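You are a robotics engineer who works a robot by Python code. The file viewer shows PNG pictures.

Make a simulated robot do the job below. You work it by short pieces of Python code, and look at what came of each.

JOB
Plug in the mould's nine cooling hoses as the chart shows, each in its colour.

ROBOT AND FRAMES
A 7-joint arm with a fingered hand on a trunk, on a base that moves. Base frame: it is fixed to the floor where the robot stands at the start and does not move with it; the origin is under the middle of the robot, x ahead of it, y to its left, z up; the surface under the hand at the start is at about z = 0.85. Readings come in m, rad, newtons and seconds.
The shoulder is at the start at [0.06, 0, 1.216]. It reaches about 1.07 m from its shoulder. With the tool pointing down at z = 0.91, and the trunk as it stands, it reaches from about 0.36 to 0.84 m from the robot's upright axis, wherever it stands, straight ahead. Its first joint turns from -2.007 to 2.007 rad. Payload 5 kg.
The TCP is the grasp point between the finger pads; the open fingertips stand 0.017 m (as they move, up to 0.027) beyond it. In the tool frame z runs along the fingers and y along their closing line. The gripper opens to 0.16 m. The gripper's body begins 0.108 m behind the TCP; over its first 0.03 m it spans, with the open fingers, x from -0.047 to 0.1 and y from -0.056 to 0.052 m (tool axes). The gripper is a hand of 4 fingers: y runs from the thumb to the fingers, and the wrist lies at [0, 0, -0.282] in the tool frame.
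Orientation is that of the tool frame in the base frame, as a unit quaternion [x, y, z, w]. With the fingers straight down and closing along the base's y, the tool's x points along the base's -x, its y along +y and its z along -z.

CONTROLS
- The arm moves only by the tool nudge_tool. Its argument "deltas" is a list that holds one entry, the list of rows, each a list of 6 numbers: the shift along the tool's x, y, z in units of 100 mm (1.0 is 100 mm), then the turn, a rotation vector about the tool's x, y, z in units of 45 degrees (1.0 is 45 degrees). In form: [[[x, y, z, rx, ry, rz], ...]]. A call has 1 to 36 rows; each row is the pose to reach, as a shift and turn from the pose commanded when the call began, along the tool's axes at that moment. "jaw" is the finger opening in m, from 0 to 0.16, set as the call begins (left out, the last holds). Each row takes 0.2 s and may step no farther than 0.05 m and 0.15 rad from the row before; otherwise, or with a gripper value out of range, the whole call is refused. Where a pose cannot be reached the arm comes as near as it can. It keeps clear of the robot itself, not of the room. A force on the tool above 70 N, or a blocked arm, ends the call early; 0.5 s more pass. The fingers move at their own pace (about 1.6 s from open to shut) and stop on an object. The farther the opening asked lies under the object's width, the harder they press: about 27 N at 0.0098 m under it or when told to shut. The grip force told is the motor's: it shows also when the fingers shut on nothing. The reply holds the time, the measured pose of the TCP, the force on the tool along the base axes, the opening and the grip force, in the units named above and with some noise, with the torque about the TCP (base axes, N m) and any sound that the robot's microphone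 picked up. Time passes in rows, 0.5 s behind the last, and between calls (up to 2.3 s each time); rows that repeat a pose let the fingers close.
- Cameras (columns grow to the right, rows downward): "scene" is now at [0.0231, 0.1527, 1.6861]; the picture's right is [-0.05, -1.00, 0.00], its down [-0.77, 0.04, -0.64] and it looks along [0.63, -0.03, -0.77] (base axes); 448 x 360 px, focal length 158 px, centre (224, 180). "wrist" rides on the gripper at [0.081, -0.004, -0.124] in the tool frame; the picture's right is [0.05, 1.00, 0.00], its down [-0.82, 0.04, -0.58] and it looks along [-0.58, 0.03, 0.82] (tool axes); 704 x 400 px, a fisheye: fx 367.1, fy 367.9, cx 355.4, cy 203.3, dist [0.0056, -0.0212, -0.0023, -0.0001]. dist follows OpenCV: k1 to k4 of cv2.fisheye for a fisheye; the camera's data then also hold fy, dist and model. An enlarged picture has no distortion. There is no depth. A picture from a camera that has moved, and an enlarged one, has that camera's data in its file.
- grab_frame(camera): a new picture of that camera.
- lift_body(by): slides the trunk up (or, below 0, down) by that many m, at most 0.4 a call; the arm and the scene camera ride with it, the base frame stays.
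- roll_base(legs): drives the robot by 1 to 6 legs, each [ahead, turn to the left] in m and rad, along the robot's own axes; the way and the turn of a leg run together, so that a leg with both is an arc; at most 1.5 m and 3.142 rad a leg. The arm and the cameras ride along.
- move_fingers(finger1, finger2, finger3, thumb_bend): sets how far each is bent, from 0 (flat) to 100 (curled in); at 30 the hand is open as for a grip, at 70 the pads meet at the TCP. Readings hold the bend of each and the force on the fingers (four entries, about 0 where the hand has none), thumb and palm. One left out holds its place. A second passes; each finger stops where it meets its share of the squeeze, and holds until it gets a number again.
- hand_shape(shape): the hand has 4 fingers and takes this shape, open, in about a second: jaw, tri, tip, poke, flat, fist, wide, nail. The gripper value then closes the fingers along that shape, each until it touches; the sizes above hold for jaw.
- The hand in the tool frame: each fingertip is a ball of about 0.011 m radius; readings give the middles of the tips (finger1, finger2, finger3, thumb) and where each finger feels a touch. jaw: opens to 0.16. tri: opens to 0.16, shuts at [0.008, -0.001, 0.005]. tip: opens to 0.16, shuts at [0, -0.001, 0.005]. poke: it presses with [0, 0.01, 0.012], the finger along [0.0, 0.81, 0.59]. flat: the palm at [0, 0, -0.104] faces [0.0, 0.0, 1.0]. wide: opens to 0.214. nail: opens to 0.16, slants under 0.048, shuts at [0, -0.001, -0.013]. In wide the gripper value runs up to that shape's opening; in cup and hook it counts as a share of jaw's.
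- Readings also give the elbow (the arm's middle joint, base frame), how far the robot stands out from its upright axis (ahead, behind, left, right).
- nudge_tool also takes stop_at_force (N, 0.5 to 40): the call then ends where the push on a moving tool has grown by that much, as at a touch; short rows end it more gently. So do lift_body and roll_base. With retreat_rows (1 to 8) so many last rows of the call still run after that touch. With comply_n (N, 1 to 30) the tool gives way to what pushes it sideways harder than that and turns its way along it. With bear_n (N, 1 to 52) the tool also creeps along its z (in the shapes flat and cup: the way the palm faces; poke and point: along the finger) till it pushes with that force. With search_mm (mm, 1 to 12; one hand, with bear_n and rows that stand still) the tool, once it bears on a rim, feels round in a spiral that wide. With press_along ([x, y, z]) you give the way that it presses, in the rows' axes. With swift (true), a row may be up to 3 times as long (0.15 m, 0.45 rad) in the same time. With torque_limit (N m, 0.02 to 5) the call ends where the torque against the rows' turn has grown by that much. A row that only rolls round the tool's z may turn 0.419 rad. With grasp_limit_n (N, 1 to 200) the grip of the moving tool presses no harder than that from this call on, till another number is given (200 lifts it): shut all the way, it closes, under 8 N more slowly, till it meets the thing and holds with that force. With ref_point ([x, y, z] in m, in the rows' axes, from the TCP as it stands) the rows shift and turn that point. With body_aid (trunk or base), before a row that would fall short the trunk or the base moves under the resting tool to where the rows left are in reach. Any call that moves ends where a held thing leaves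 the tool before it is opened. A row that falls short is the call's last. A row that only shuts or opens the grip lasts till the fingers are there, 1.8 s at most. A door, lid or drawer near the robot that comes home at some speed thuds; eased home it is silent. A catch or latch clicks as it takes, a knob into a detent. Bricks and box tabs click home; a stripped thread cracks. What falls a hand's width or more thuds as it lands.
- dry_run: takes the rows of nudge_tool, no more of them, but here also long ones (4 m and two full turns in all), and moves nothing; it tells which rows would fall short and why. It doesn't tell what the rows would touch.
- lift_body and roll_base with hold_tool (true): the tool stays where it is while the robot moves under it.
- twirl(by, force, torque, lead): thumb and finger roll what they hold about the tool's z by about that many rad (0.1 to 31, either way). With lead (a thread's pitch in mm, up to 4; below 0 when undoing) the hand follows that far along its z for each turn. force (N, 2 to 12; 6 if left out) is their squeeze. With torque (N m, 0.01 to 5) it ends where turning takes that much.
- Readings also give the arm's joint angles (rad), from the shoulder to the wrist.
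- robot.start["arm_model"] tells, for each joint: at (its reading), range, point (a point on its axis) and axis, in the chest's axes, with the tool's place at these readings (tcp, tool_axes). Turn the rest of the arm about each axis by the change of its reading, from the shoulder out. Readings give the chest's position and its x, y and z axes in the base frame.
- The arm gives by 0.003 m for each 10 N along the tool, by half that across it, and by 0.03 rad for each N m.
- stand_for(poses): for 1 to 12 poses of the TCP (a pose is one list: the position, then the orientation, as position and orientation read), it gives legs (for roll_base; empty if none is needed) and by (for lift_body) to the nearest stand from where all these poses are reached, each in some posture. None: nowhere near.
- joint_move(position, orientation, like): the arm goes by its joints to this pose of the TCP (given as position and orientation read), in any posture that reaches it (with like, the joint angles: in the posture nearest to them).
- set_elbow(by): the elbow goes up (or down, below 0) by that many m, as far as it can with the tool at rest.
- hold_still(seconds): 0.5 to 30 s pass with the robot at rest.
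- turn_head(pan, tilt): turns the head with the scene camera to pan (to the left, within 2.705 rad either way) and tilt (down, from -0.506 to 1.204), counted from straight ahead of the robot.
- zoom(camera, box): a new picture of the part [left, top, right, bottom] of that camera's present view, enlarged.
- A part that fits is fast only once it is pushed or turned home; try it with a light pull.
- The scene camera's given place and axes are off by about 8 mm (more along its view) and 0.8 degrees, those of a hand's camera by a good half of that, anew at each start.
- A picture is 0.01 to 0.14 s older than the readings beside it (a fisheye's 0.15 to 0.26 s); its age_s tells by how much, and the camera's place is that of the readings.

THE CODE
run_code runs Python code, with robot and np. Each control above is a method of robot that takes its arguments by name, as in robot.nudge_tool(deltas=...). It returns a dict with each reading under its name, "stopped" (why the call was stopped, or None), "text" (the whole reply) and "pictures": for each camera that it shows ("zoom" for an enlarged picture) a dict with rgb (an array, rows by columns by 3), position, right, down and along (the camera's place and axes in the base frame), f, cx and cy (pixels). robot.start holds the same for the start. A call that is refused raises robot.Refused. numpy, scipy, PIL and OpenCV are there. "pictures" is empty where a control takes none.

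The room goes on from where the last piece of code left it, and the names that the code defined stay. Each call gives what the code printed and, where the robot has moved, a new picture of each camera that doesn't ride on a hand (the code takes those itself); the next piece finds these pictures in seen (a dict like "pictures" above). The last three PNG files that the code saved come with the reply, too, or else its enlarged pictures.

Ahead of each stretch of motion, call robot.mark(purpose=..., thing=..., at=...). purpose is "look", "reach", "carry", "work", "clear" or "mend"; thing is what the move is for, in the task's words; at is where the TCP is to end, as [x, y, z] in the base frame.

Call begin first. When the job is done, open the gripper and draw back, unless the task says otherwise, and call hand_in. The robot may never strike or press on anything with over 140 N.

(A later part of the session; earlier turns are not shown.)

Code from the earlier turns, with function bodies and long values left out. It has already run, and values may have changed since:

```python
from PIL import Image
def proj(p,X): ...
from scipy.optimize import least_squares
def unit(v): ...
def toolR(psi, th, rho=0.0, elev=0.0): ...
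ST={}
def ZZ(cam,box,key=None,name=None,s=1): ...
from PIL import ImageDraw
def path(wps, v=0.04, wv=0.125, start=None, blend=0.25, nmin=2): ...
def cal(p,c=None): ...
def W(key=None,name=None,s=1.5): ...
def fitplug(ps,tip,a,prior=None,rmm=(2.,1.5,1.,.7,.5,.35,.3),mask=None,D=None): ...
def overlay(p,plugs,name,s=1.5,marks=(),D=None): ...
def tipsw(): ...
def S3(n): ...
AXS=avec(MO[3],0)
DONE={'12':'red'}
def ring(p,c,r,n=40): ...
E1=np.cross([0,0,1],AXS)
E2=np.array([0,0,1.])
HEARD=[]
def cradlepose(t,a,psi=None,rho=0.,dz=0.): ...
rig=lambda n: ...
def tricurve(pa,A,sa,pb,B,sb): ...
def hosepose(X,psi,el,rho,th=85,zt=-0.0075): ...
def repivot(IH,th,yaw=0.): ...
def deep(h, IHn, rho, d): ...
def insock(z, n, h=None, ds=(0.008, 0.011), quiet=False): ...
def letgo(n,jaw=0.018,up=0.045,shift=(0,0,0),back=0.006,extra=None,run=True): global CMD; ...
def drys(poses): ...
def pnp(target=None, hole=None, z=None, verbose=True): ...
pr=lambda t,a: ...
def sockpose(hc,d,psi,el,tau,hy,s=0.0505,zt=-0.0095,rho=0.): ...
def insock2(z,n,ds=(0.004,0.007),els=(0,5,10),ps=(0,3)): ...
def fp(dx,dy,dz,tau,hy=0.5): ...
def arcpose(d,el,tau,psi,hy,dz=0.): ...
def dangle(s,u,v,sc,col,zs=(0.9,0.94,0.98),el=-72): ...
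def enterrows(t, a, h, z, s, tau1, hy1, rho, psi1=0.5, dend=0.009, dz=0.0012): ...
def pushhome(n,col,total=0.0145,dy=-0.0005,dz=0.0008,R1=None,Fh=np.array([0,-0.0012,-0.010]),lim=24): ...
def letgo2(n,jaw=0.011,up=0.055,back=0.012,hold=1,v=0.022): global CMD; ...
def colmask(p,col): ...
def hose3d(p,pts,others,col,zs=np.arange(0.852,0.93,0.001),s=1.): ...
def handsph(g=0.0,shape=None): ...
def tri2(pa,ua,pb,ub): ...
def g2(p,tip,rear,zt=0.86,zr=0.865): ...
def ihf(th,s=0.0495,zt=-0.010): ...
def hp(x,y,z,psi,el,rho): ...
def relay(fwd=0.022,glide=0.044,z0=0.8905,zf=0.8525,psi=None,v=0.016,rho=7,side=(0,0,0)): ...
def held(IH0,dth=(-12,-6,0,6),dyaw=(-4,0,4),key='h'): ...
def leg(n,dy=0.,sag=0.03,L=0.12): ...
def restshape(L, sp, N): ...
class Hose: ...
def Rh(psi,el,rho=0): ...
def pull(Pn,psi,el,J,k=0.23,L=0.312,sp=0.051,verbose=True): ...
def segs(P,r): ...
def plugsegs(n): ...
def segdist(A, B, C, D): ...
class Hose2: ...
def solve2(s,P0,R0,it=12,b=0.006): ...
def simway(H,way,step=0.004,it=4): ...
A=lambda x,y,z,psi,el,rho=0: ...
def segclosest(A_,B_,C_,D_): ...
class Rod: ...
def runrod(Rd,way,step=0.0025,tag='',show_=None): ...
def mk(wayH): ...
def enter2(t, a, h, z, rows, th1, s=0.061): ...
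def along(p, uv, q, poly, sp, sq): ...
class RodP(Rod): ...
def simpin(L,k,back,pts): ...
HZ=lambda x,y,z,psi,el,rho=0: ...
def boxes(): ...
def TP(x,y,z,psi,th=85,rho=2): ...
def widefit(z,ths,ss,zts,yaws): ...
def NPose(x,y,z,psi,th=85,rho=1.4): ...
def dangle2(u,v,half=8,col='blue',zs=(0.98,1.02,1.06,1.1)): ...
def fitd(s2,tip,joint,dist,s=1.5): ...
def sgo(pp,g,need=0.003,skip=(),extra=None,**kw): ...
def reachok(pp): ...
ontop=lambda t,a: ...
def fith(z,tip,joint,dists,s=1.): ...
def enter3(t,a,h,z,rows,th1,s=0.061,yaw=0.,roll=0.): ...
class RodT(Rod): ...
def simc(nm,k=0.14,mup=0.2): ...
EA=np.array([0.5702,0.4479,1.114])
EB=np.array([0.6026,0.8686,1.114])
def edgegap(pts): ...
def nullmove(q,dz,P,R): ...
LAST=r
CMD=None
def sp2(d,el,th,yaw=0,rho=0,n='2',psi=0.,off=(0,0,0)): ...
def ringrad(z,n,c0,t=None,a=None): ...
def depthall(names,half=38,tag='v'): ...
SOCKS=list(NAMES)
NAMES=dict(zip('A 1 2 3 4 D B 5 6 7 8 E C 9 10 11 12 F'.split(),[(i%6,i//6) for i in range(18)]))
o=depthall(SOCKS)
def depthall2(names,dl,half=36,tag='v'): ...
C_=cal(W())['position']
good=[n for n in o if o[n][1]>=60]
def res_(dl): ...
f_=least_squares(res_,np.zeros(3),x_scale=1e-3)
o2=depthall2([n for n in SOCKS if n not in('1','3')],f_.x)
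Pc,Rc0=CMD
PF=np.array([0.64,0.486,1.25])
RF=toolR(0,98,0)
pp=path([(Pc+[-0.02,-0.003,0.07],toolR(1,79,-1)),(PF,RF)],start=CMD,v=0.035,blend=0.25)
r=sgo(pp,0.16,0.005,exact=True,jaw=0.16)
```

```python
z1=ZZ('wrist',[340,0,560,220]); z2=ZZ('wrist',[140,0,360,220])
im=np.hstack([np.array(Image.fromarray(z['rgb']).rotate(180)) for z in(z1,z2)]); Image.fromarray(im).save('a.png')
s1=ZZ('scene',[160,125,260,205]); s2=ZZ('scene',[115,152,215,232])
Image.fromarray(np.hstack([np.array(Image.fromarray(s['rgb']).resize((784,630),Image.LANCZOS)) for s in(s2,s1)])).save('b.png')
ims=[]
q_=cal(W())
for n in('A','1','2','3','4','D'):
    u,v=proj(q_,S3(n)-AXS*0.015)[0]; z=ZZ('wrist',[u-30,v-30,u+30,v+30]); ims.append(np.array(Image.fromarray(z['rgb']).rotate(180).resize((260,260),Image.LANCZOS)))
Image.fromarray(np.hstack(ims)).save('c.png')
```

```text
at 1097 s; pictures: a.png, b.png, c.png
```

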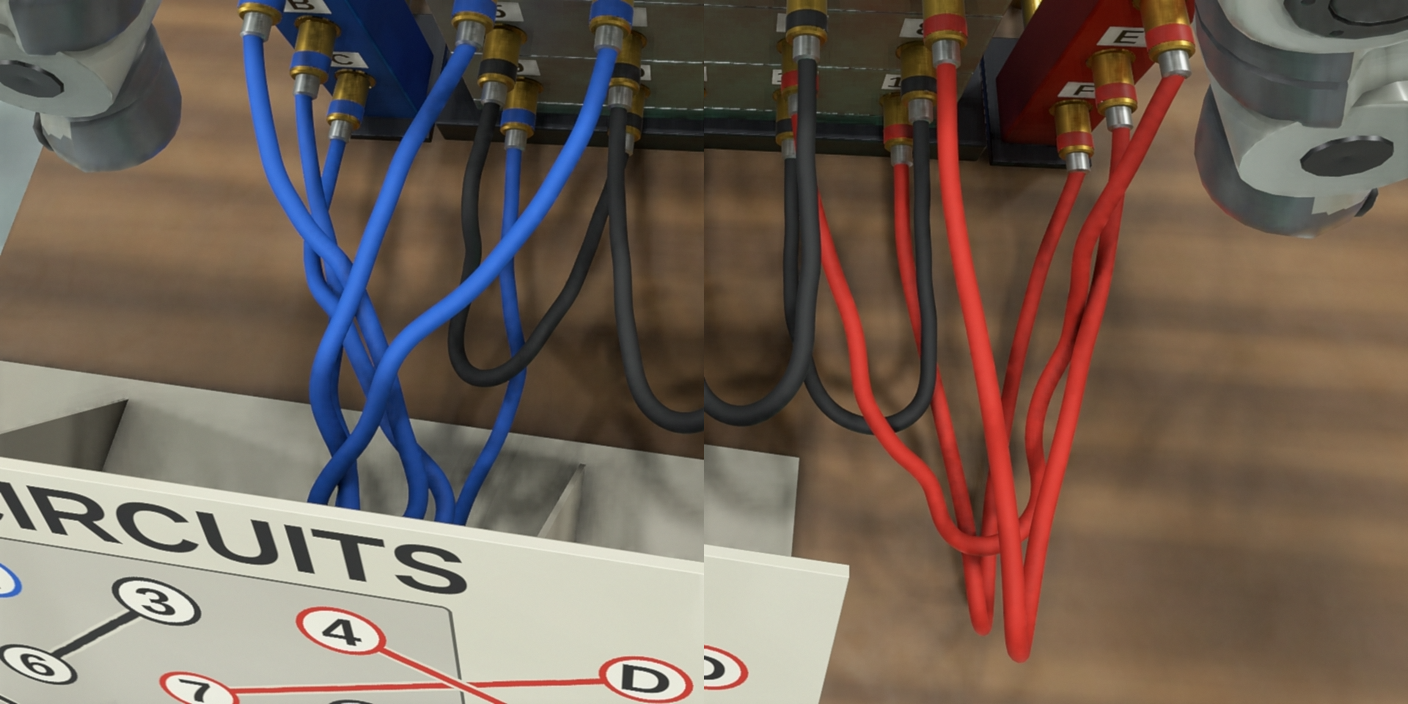

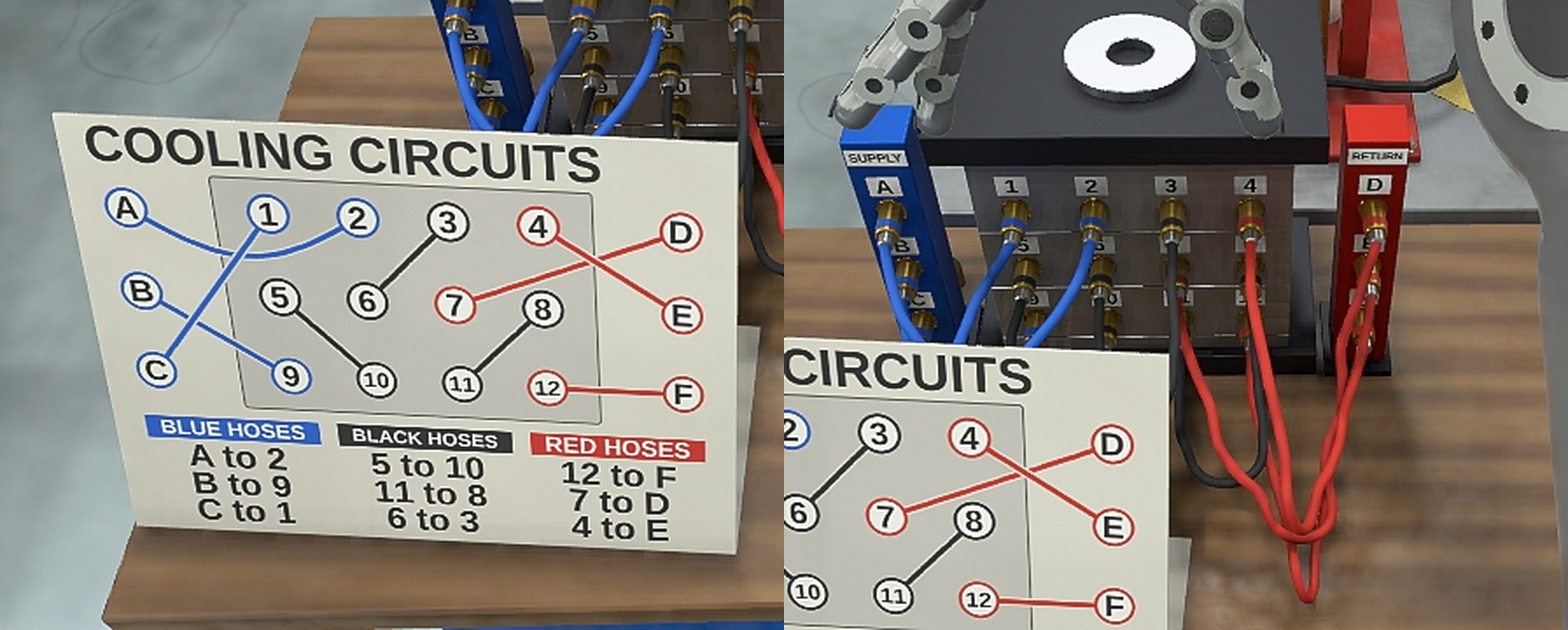

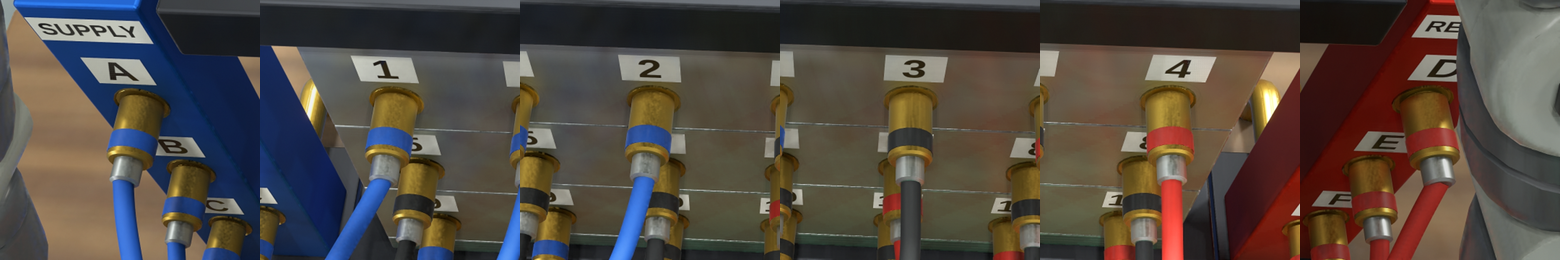

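```python
ks=[k for k in list(ST.keys())[-62:] if ST[k].get('cam')=='wrist' and ST[k]['rgb'].shape[0]==400 and ST[k]['rgb'].shape[1]==704]
print(ks)
ks=[k for k in ks if k not in('w71','w73','w77','w81','w82','w83','w84','w85')]
def sheet2(ks,name):
    ims=[]
    for k in ks:
        im=Image.fromarray(ST[k]['rgb']).rotate(180); ImageDraw.Draw(im).text((40,4),'%s %s'%(k,np.round(ST[k]['meta']['position'],3)),fill='yellow'); ims.append(np.array(im))
    while len(ims)%2: ims.append(np.zeros_like(ims[0]))
    Image.fromarray(np.vstack([np.hstack(ims[i:i+2]) for i in range(0,len(ims),2)])).save(name)
ks=ks[-18:]
sheet2(ks[:6],'a.png'); sheet2(ks[6:12],'b.png'); sheet2(ks[12:],'c.png')
```

```text
['w22', 'w25', 'w26', 'w30', 'w31', 'w32', 'w33', 'w43', 'w45', 'w46', 'w47', 'w52', 'w54', 'w55', 'w58', 'w59', 'w60', 'w62', 'w63', 'w65', 'w66', 'w70', 'w73', 'w81', 'w84', 'w85']
at 1097 s; pictures: a.png, b.png, c.png
```

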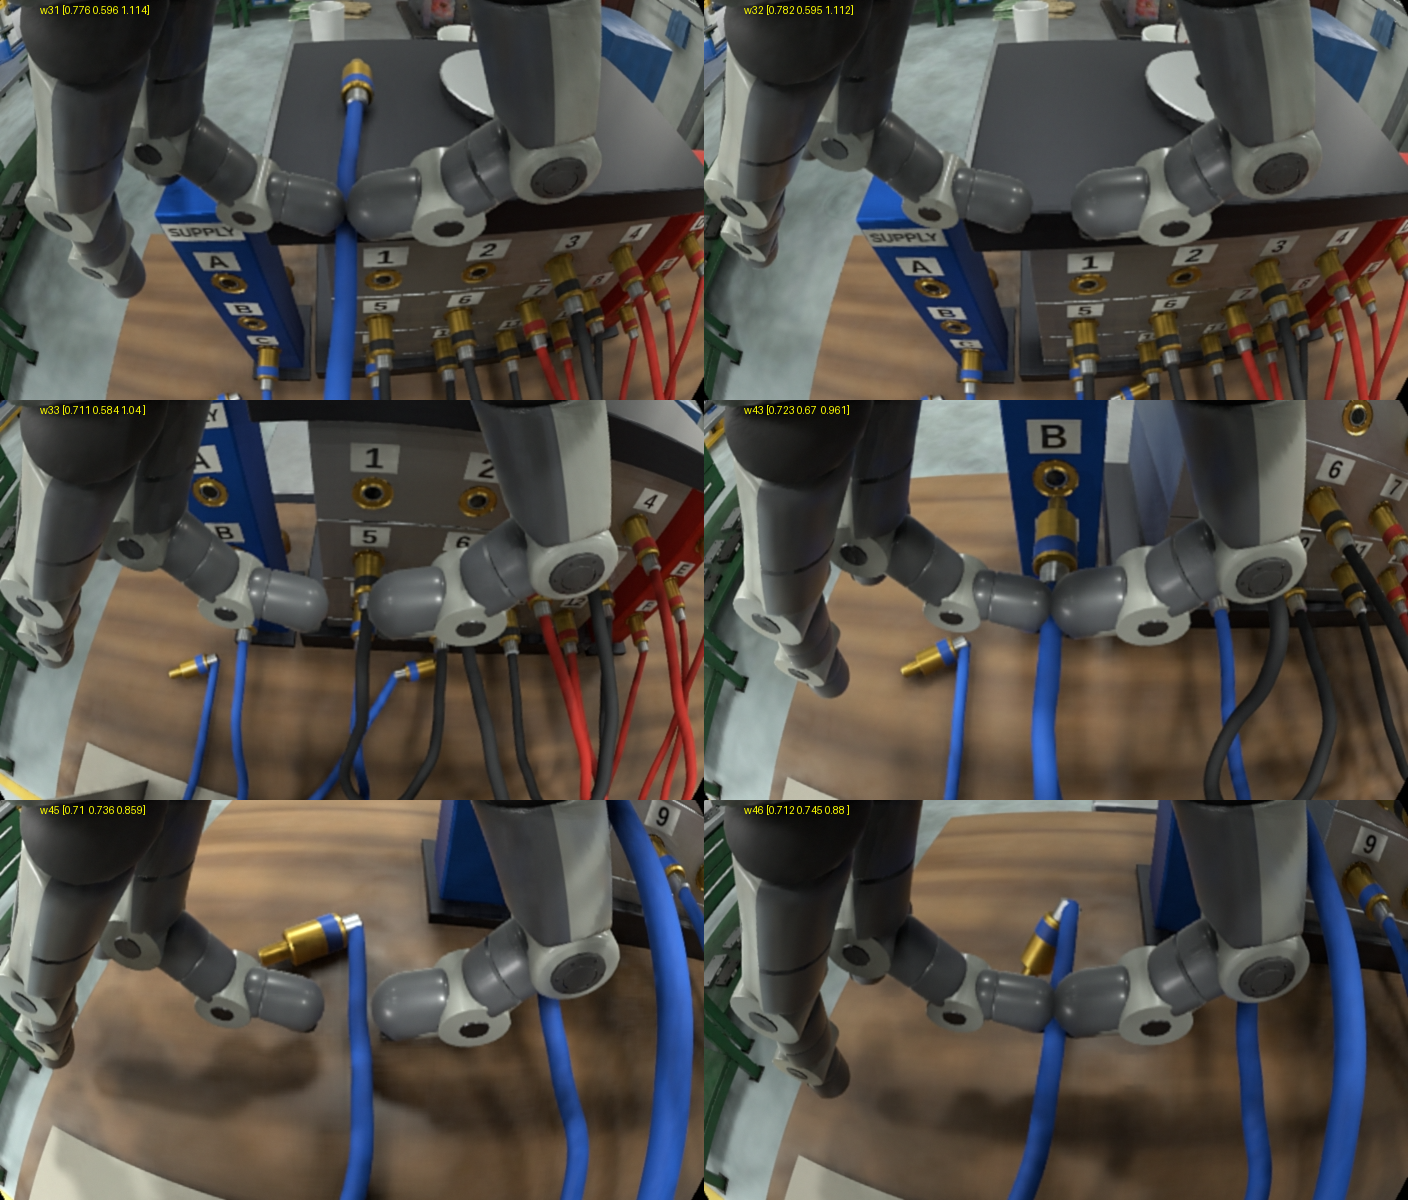

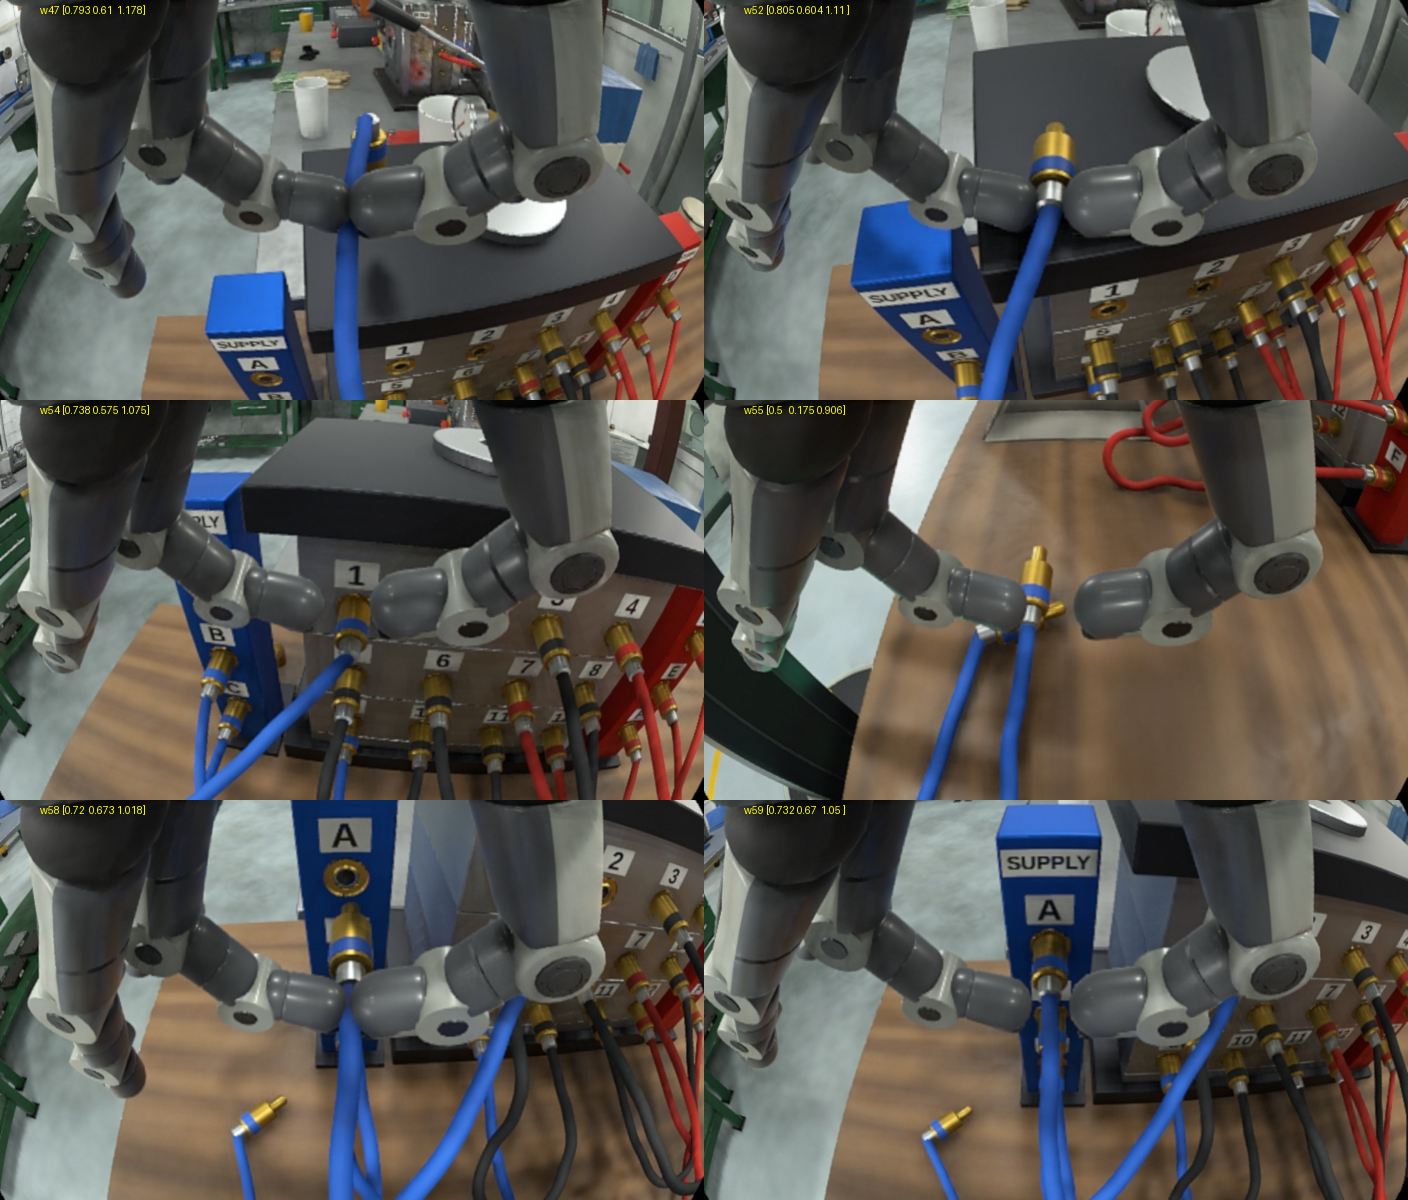

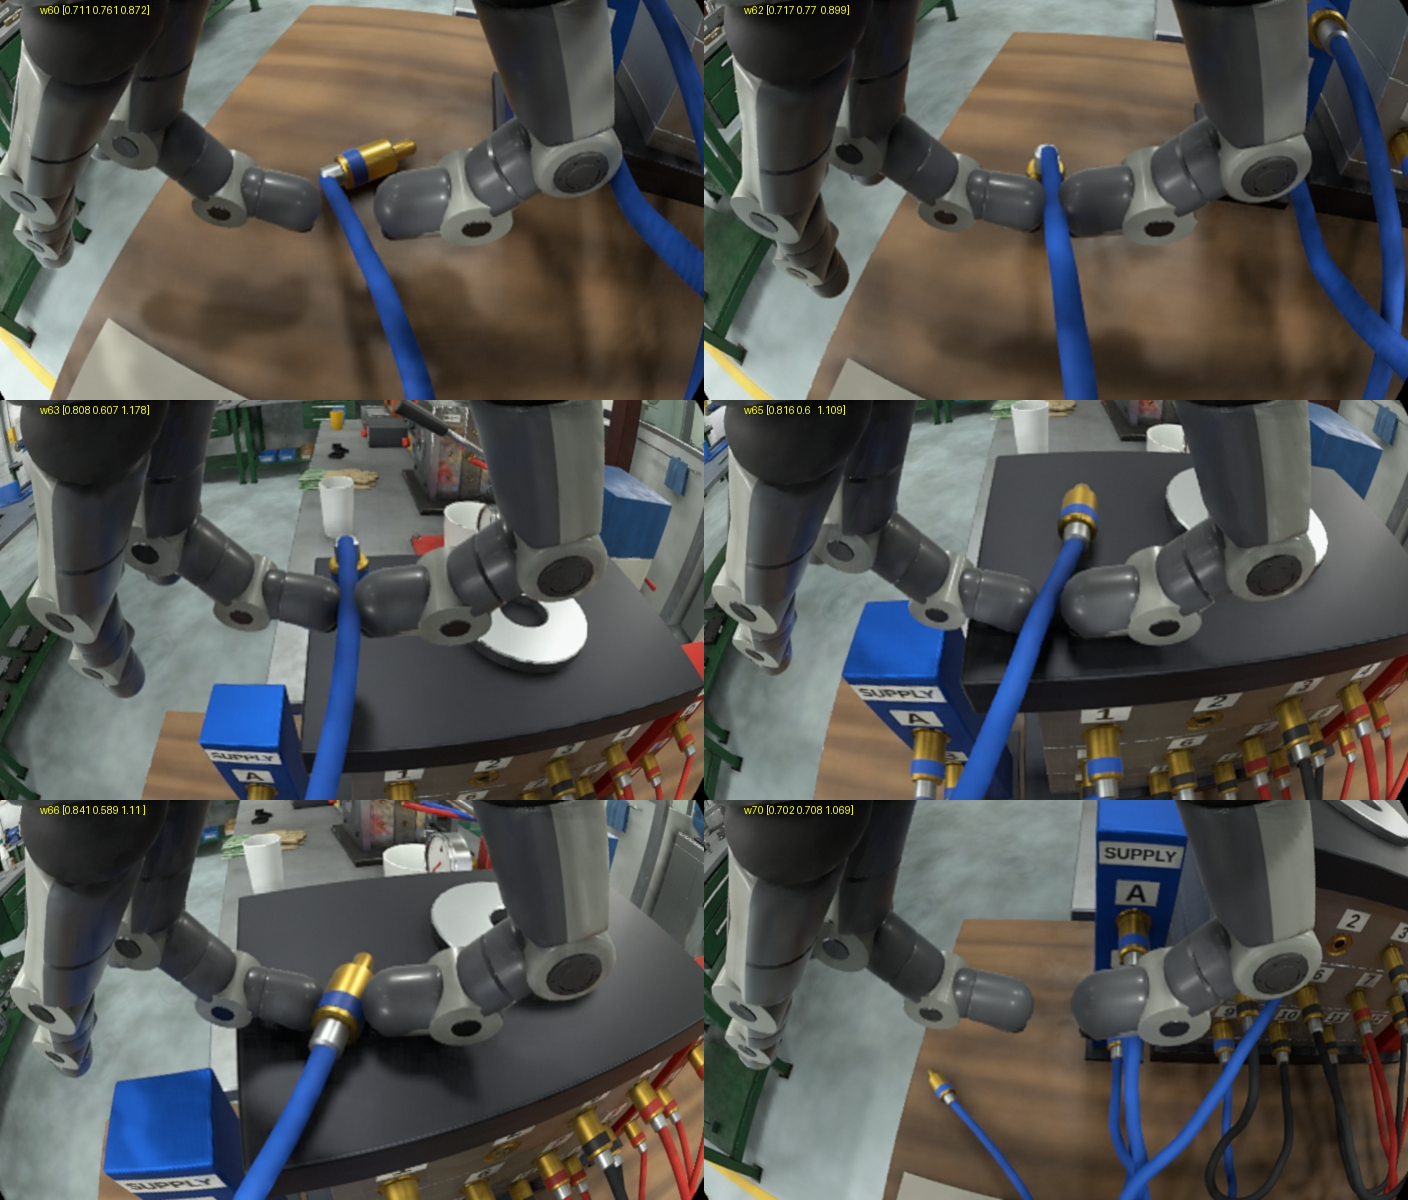

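```python
allk=[k for k in ST if isinstance(ST[k],dict) and ST[k].get('cam')=='wrist' and ST[k]['rgb'].shape[:2]==(400,704)]
order=list(ST.keys()); i0=order.index('w22'); print(order[i0-12:i0+12])
cand=[k for k in allk if ST[k]['meta']['position'][1]>0.55 and ST[k]['meta']['position'][2]<1.09 and order.index(k)<order.index('w31')]
print([(k,np.round(ST[k]['meta']['position'],2).tolist()) for k in cand])
sheet2(['w22','w25','w26','w30'],'a.png'); sheet2([k for k in cand if k not in('w22','w25','w26','w30')][-6:],'b.png')
```

```text
['pz15', 'pz16', 'pz17', 'pz18', 'pz19', 'pz20', 'pz21', 'd12', 'd13', 'z19', 'z20', 'z21', 'w22', 'd14', 'd15', 'w25', 'w26', 'w30', 'w31', 'z31', 'w32', 'z32', 'w33', 'z33']
[('w4', [0.76, 0.8, 0.97]), ('w24', [0.72, 0.7, 0.95]), ('w27', [0.69, 0.62, 0.87]), ('w28', [0.69, 0.61, 0.85]), ('w29', [0.68, 0.61, 0.87]), ('w34', [0.66, 0.6, 0.87]), ('w35', [0.66, 0.58, 0.86]), ('w36', [0.67, 0.58, 0.86]), ('w37', [0.67, 0.58, 0.85]), ('w38', [0.69, 0.61, 0.85]), ('w39', [0.67, 0.63, 0.88]), ('w44', [0.74, 0.67, 0.99]), ('w53', [0.73, 0.57, 1.02]), ('w57', [0.72, 0.67, 1.02]), ('w61', [0.71, 0.77, 0.86]), ('w71', [0.71, 0.82, 0.88]), ('w72', [0.72, 0.58, 0.9]), ('w74', [0.74, 0.58, 0.94]), ('w77', [0.71, 0.8, 0.89]), ('w132', [0.68, 0.62, 0.93]), ('w133', [0.68, 0.62, 0.86]), ('w134', [0.68, 0.62, 0.86]), ('w135', [0.69, 0.65, 0.92]), ('w136', [0.69, 0.66, 0.86]), ('w137', [0.69, 0.68, 0.85]), ('w138', [0.69, 0.68, 0.85]), ('w139', [0.69, 0.62, 0.86]), ('w140', [0.7, 0.7, 0.92]), ('w141', [0.69, 0.66, 0.86]), ('w142', [0.69, 0.67, 0.85]), ('w145', [0.69, 0.67, 0.89]), ('w146', [0.74, 0.57, 0.97]), ('w151', [0.76, 0.57, 0.97]), ('w160', [0.74, 0.57, 1.02]), ('w5', [0.72, 0.67, 0.91]), ('w6', [0.74, 0.67, 0.91]), ('w25', [0.72, 0.67, 0.91]), ('w26',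 [0.72, 0.67, 0.94])]
at 1097 s; pictures: a.png, b.png
```

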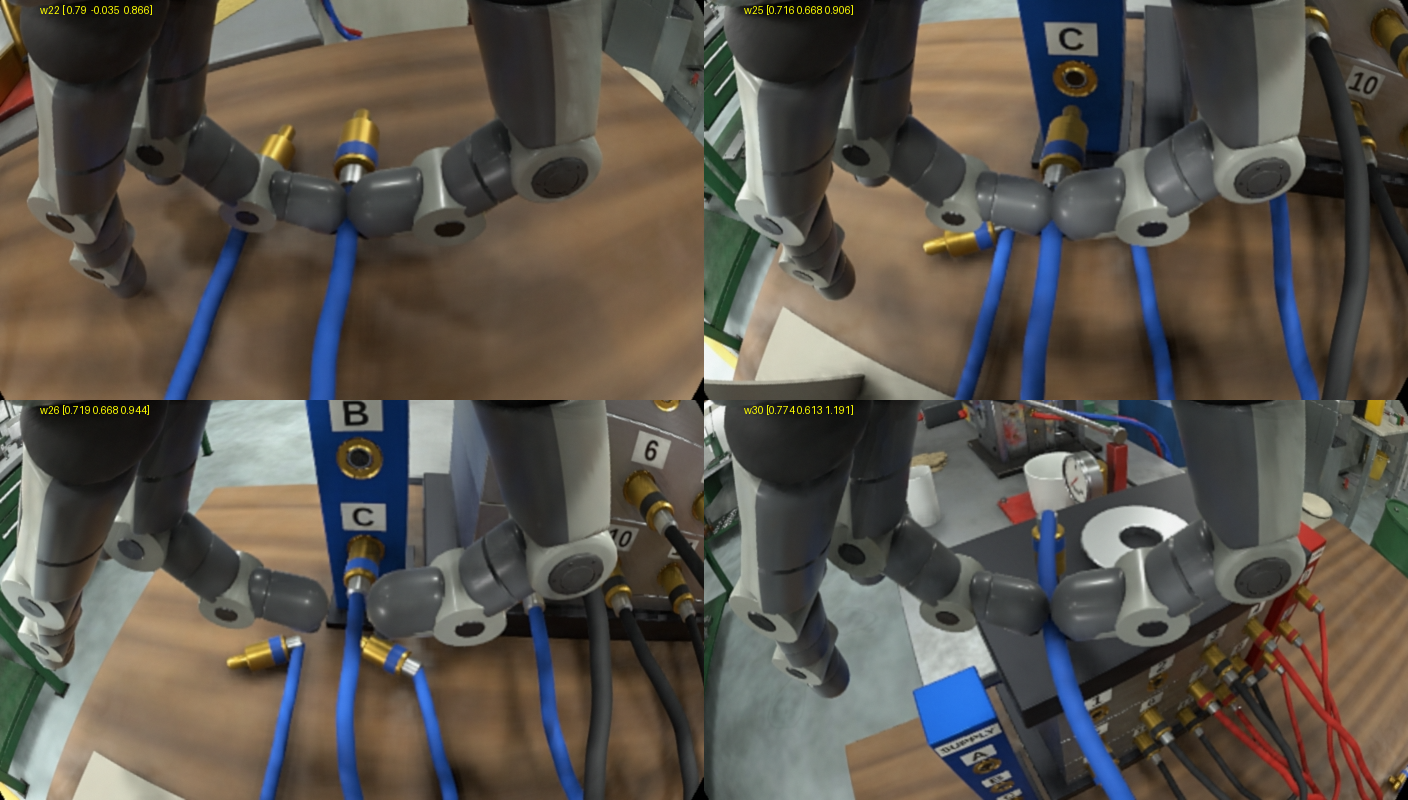

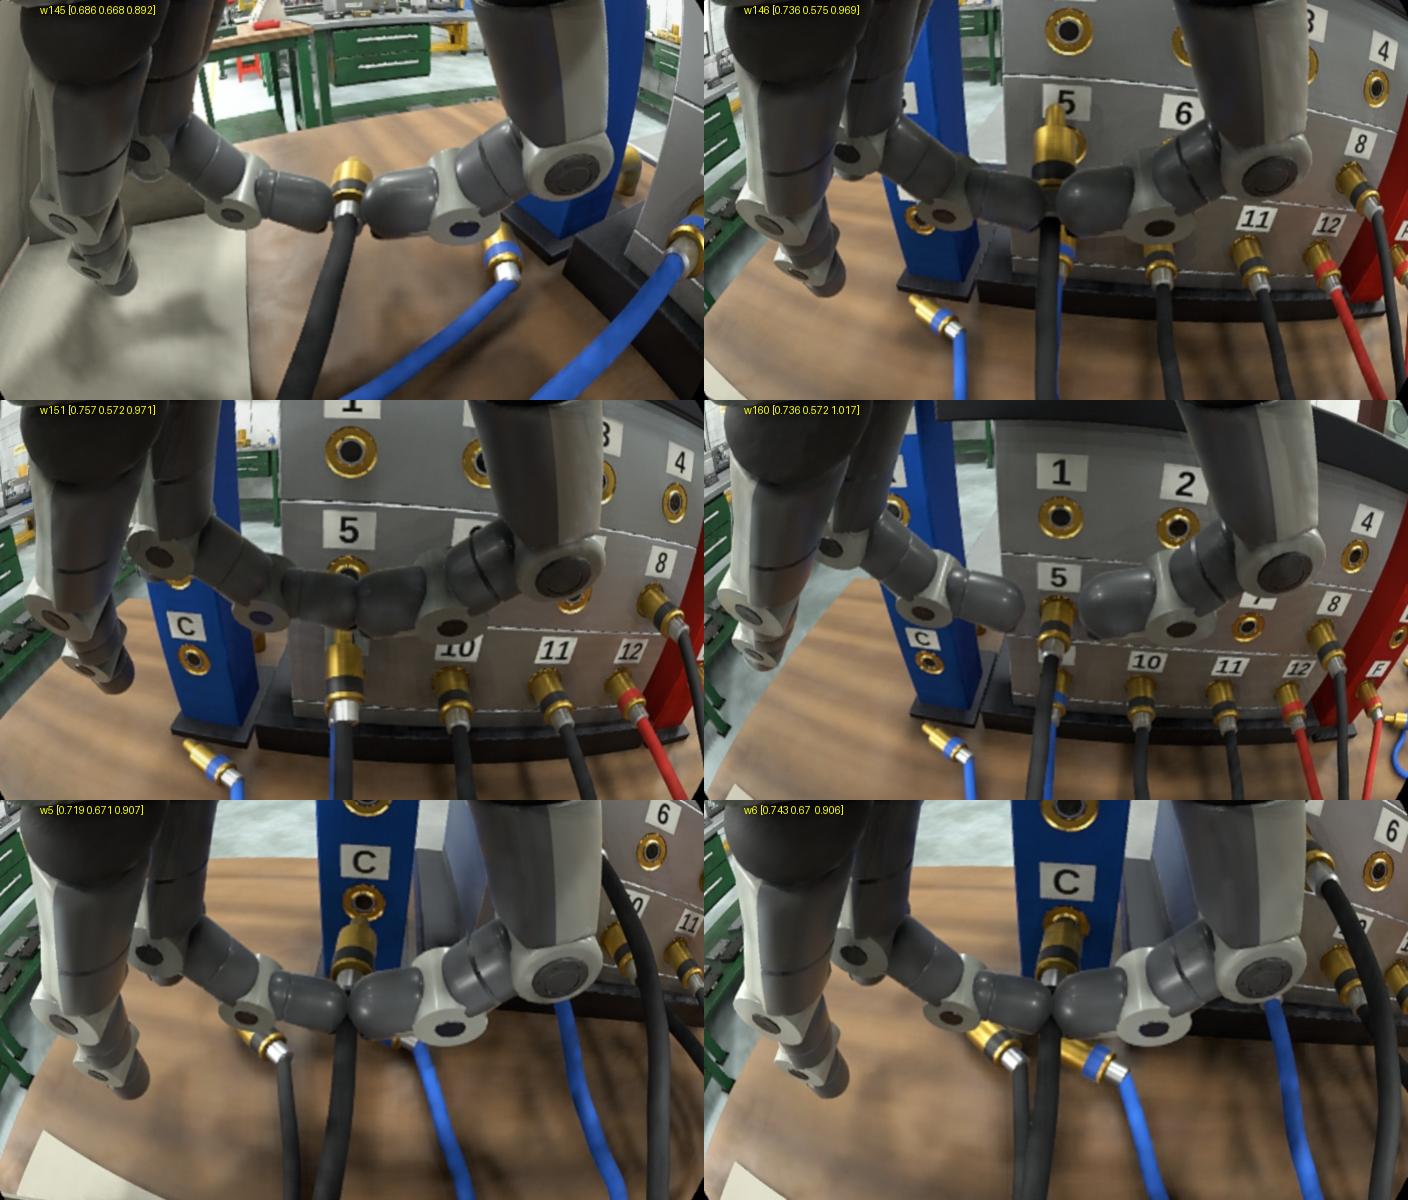

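```python
s=ZZ('scene',[115,152,215,232]); q_=cal(s); im=Image.fromarray(s['rgb']).resize((896,720),Image.LANCZOS); d=ImageDraw.Draw(im)
for E_ in(EA,EB):
    u,v=(proj(q_,E_)[0]+.5)*2-.5; d.ellipse([u-4,v-4,u+4,v+4],outline='magenta'); print(u,v,'mm/px',np.linalg.norm(E_-q_['position'])/q_['f']/2*1000)
im.save('s.png'); print(LAST['force'],LAST['finger_gap'],LAST['position']); print([h for h in HEARD if 'snap' not in h[1]])
```

```text
845.0539359980002 165.15471963438648 mm/px 0.5364958464484947
59.59938655859037 128.99083970188514 mm/px 0.6407346935451166
[-0.7, 0.5, -0.1] 0.1597 [0.6385, 0.485, 1.246]
[(512.0, 'heard: thud'), (895.4, 'heard: thud, thud')]
at 1097 s; pictures: s.png
```

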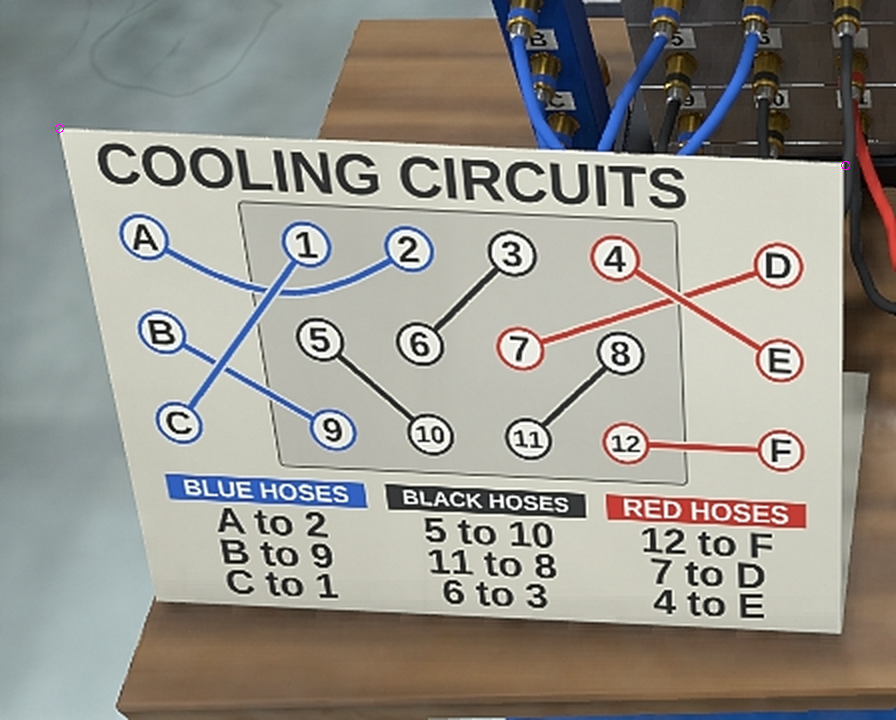

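Request:
hand_in()

```text
Handed in.
```

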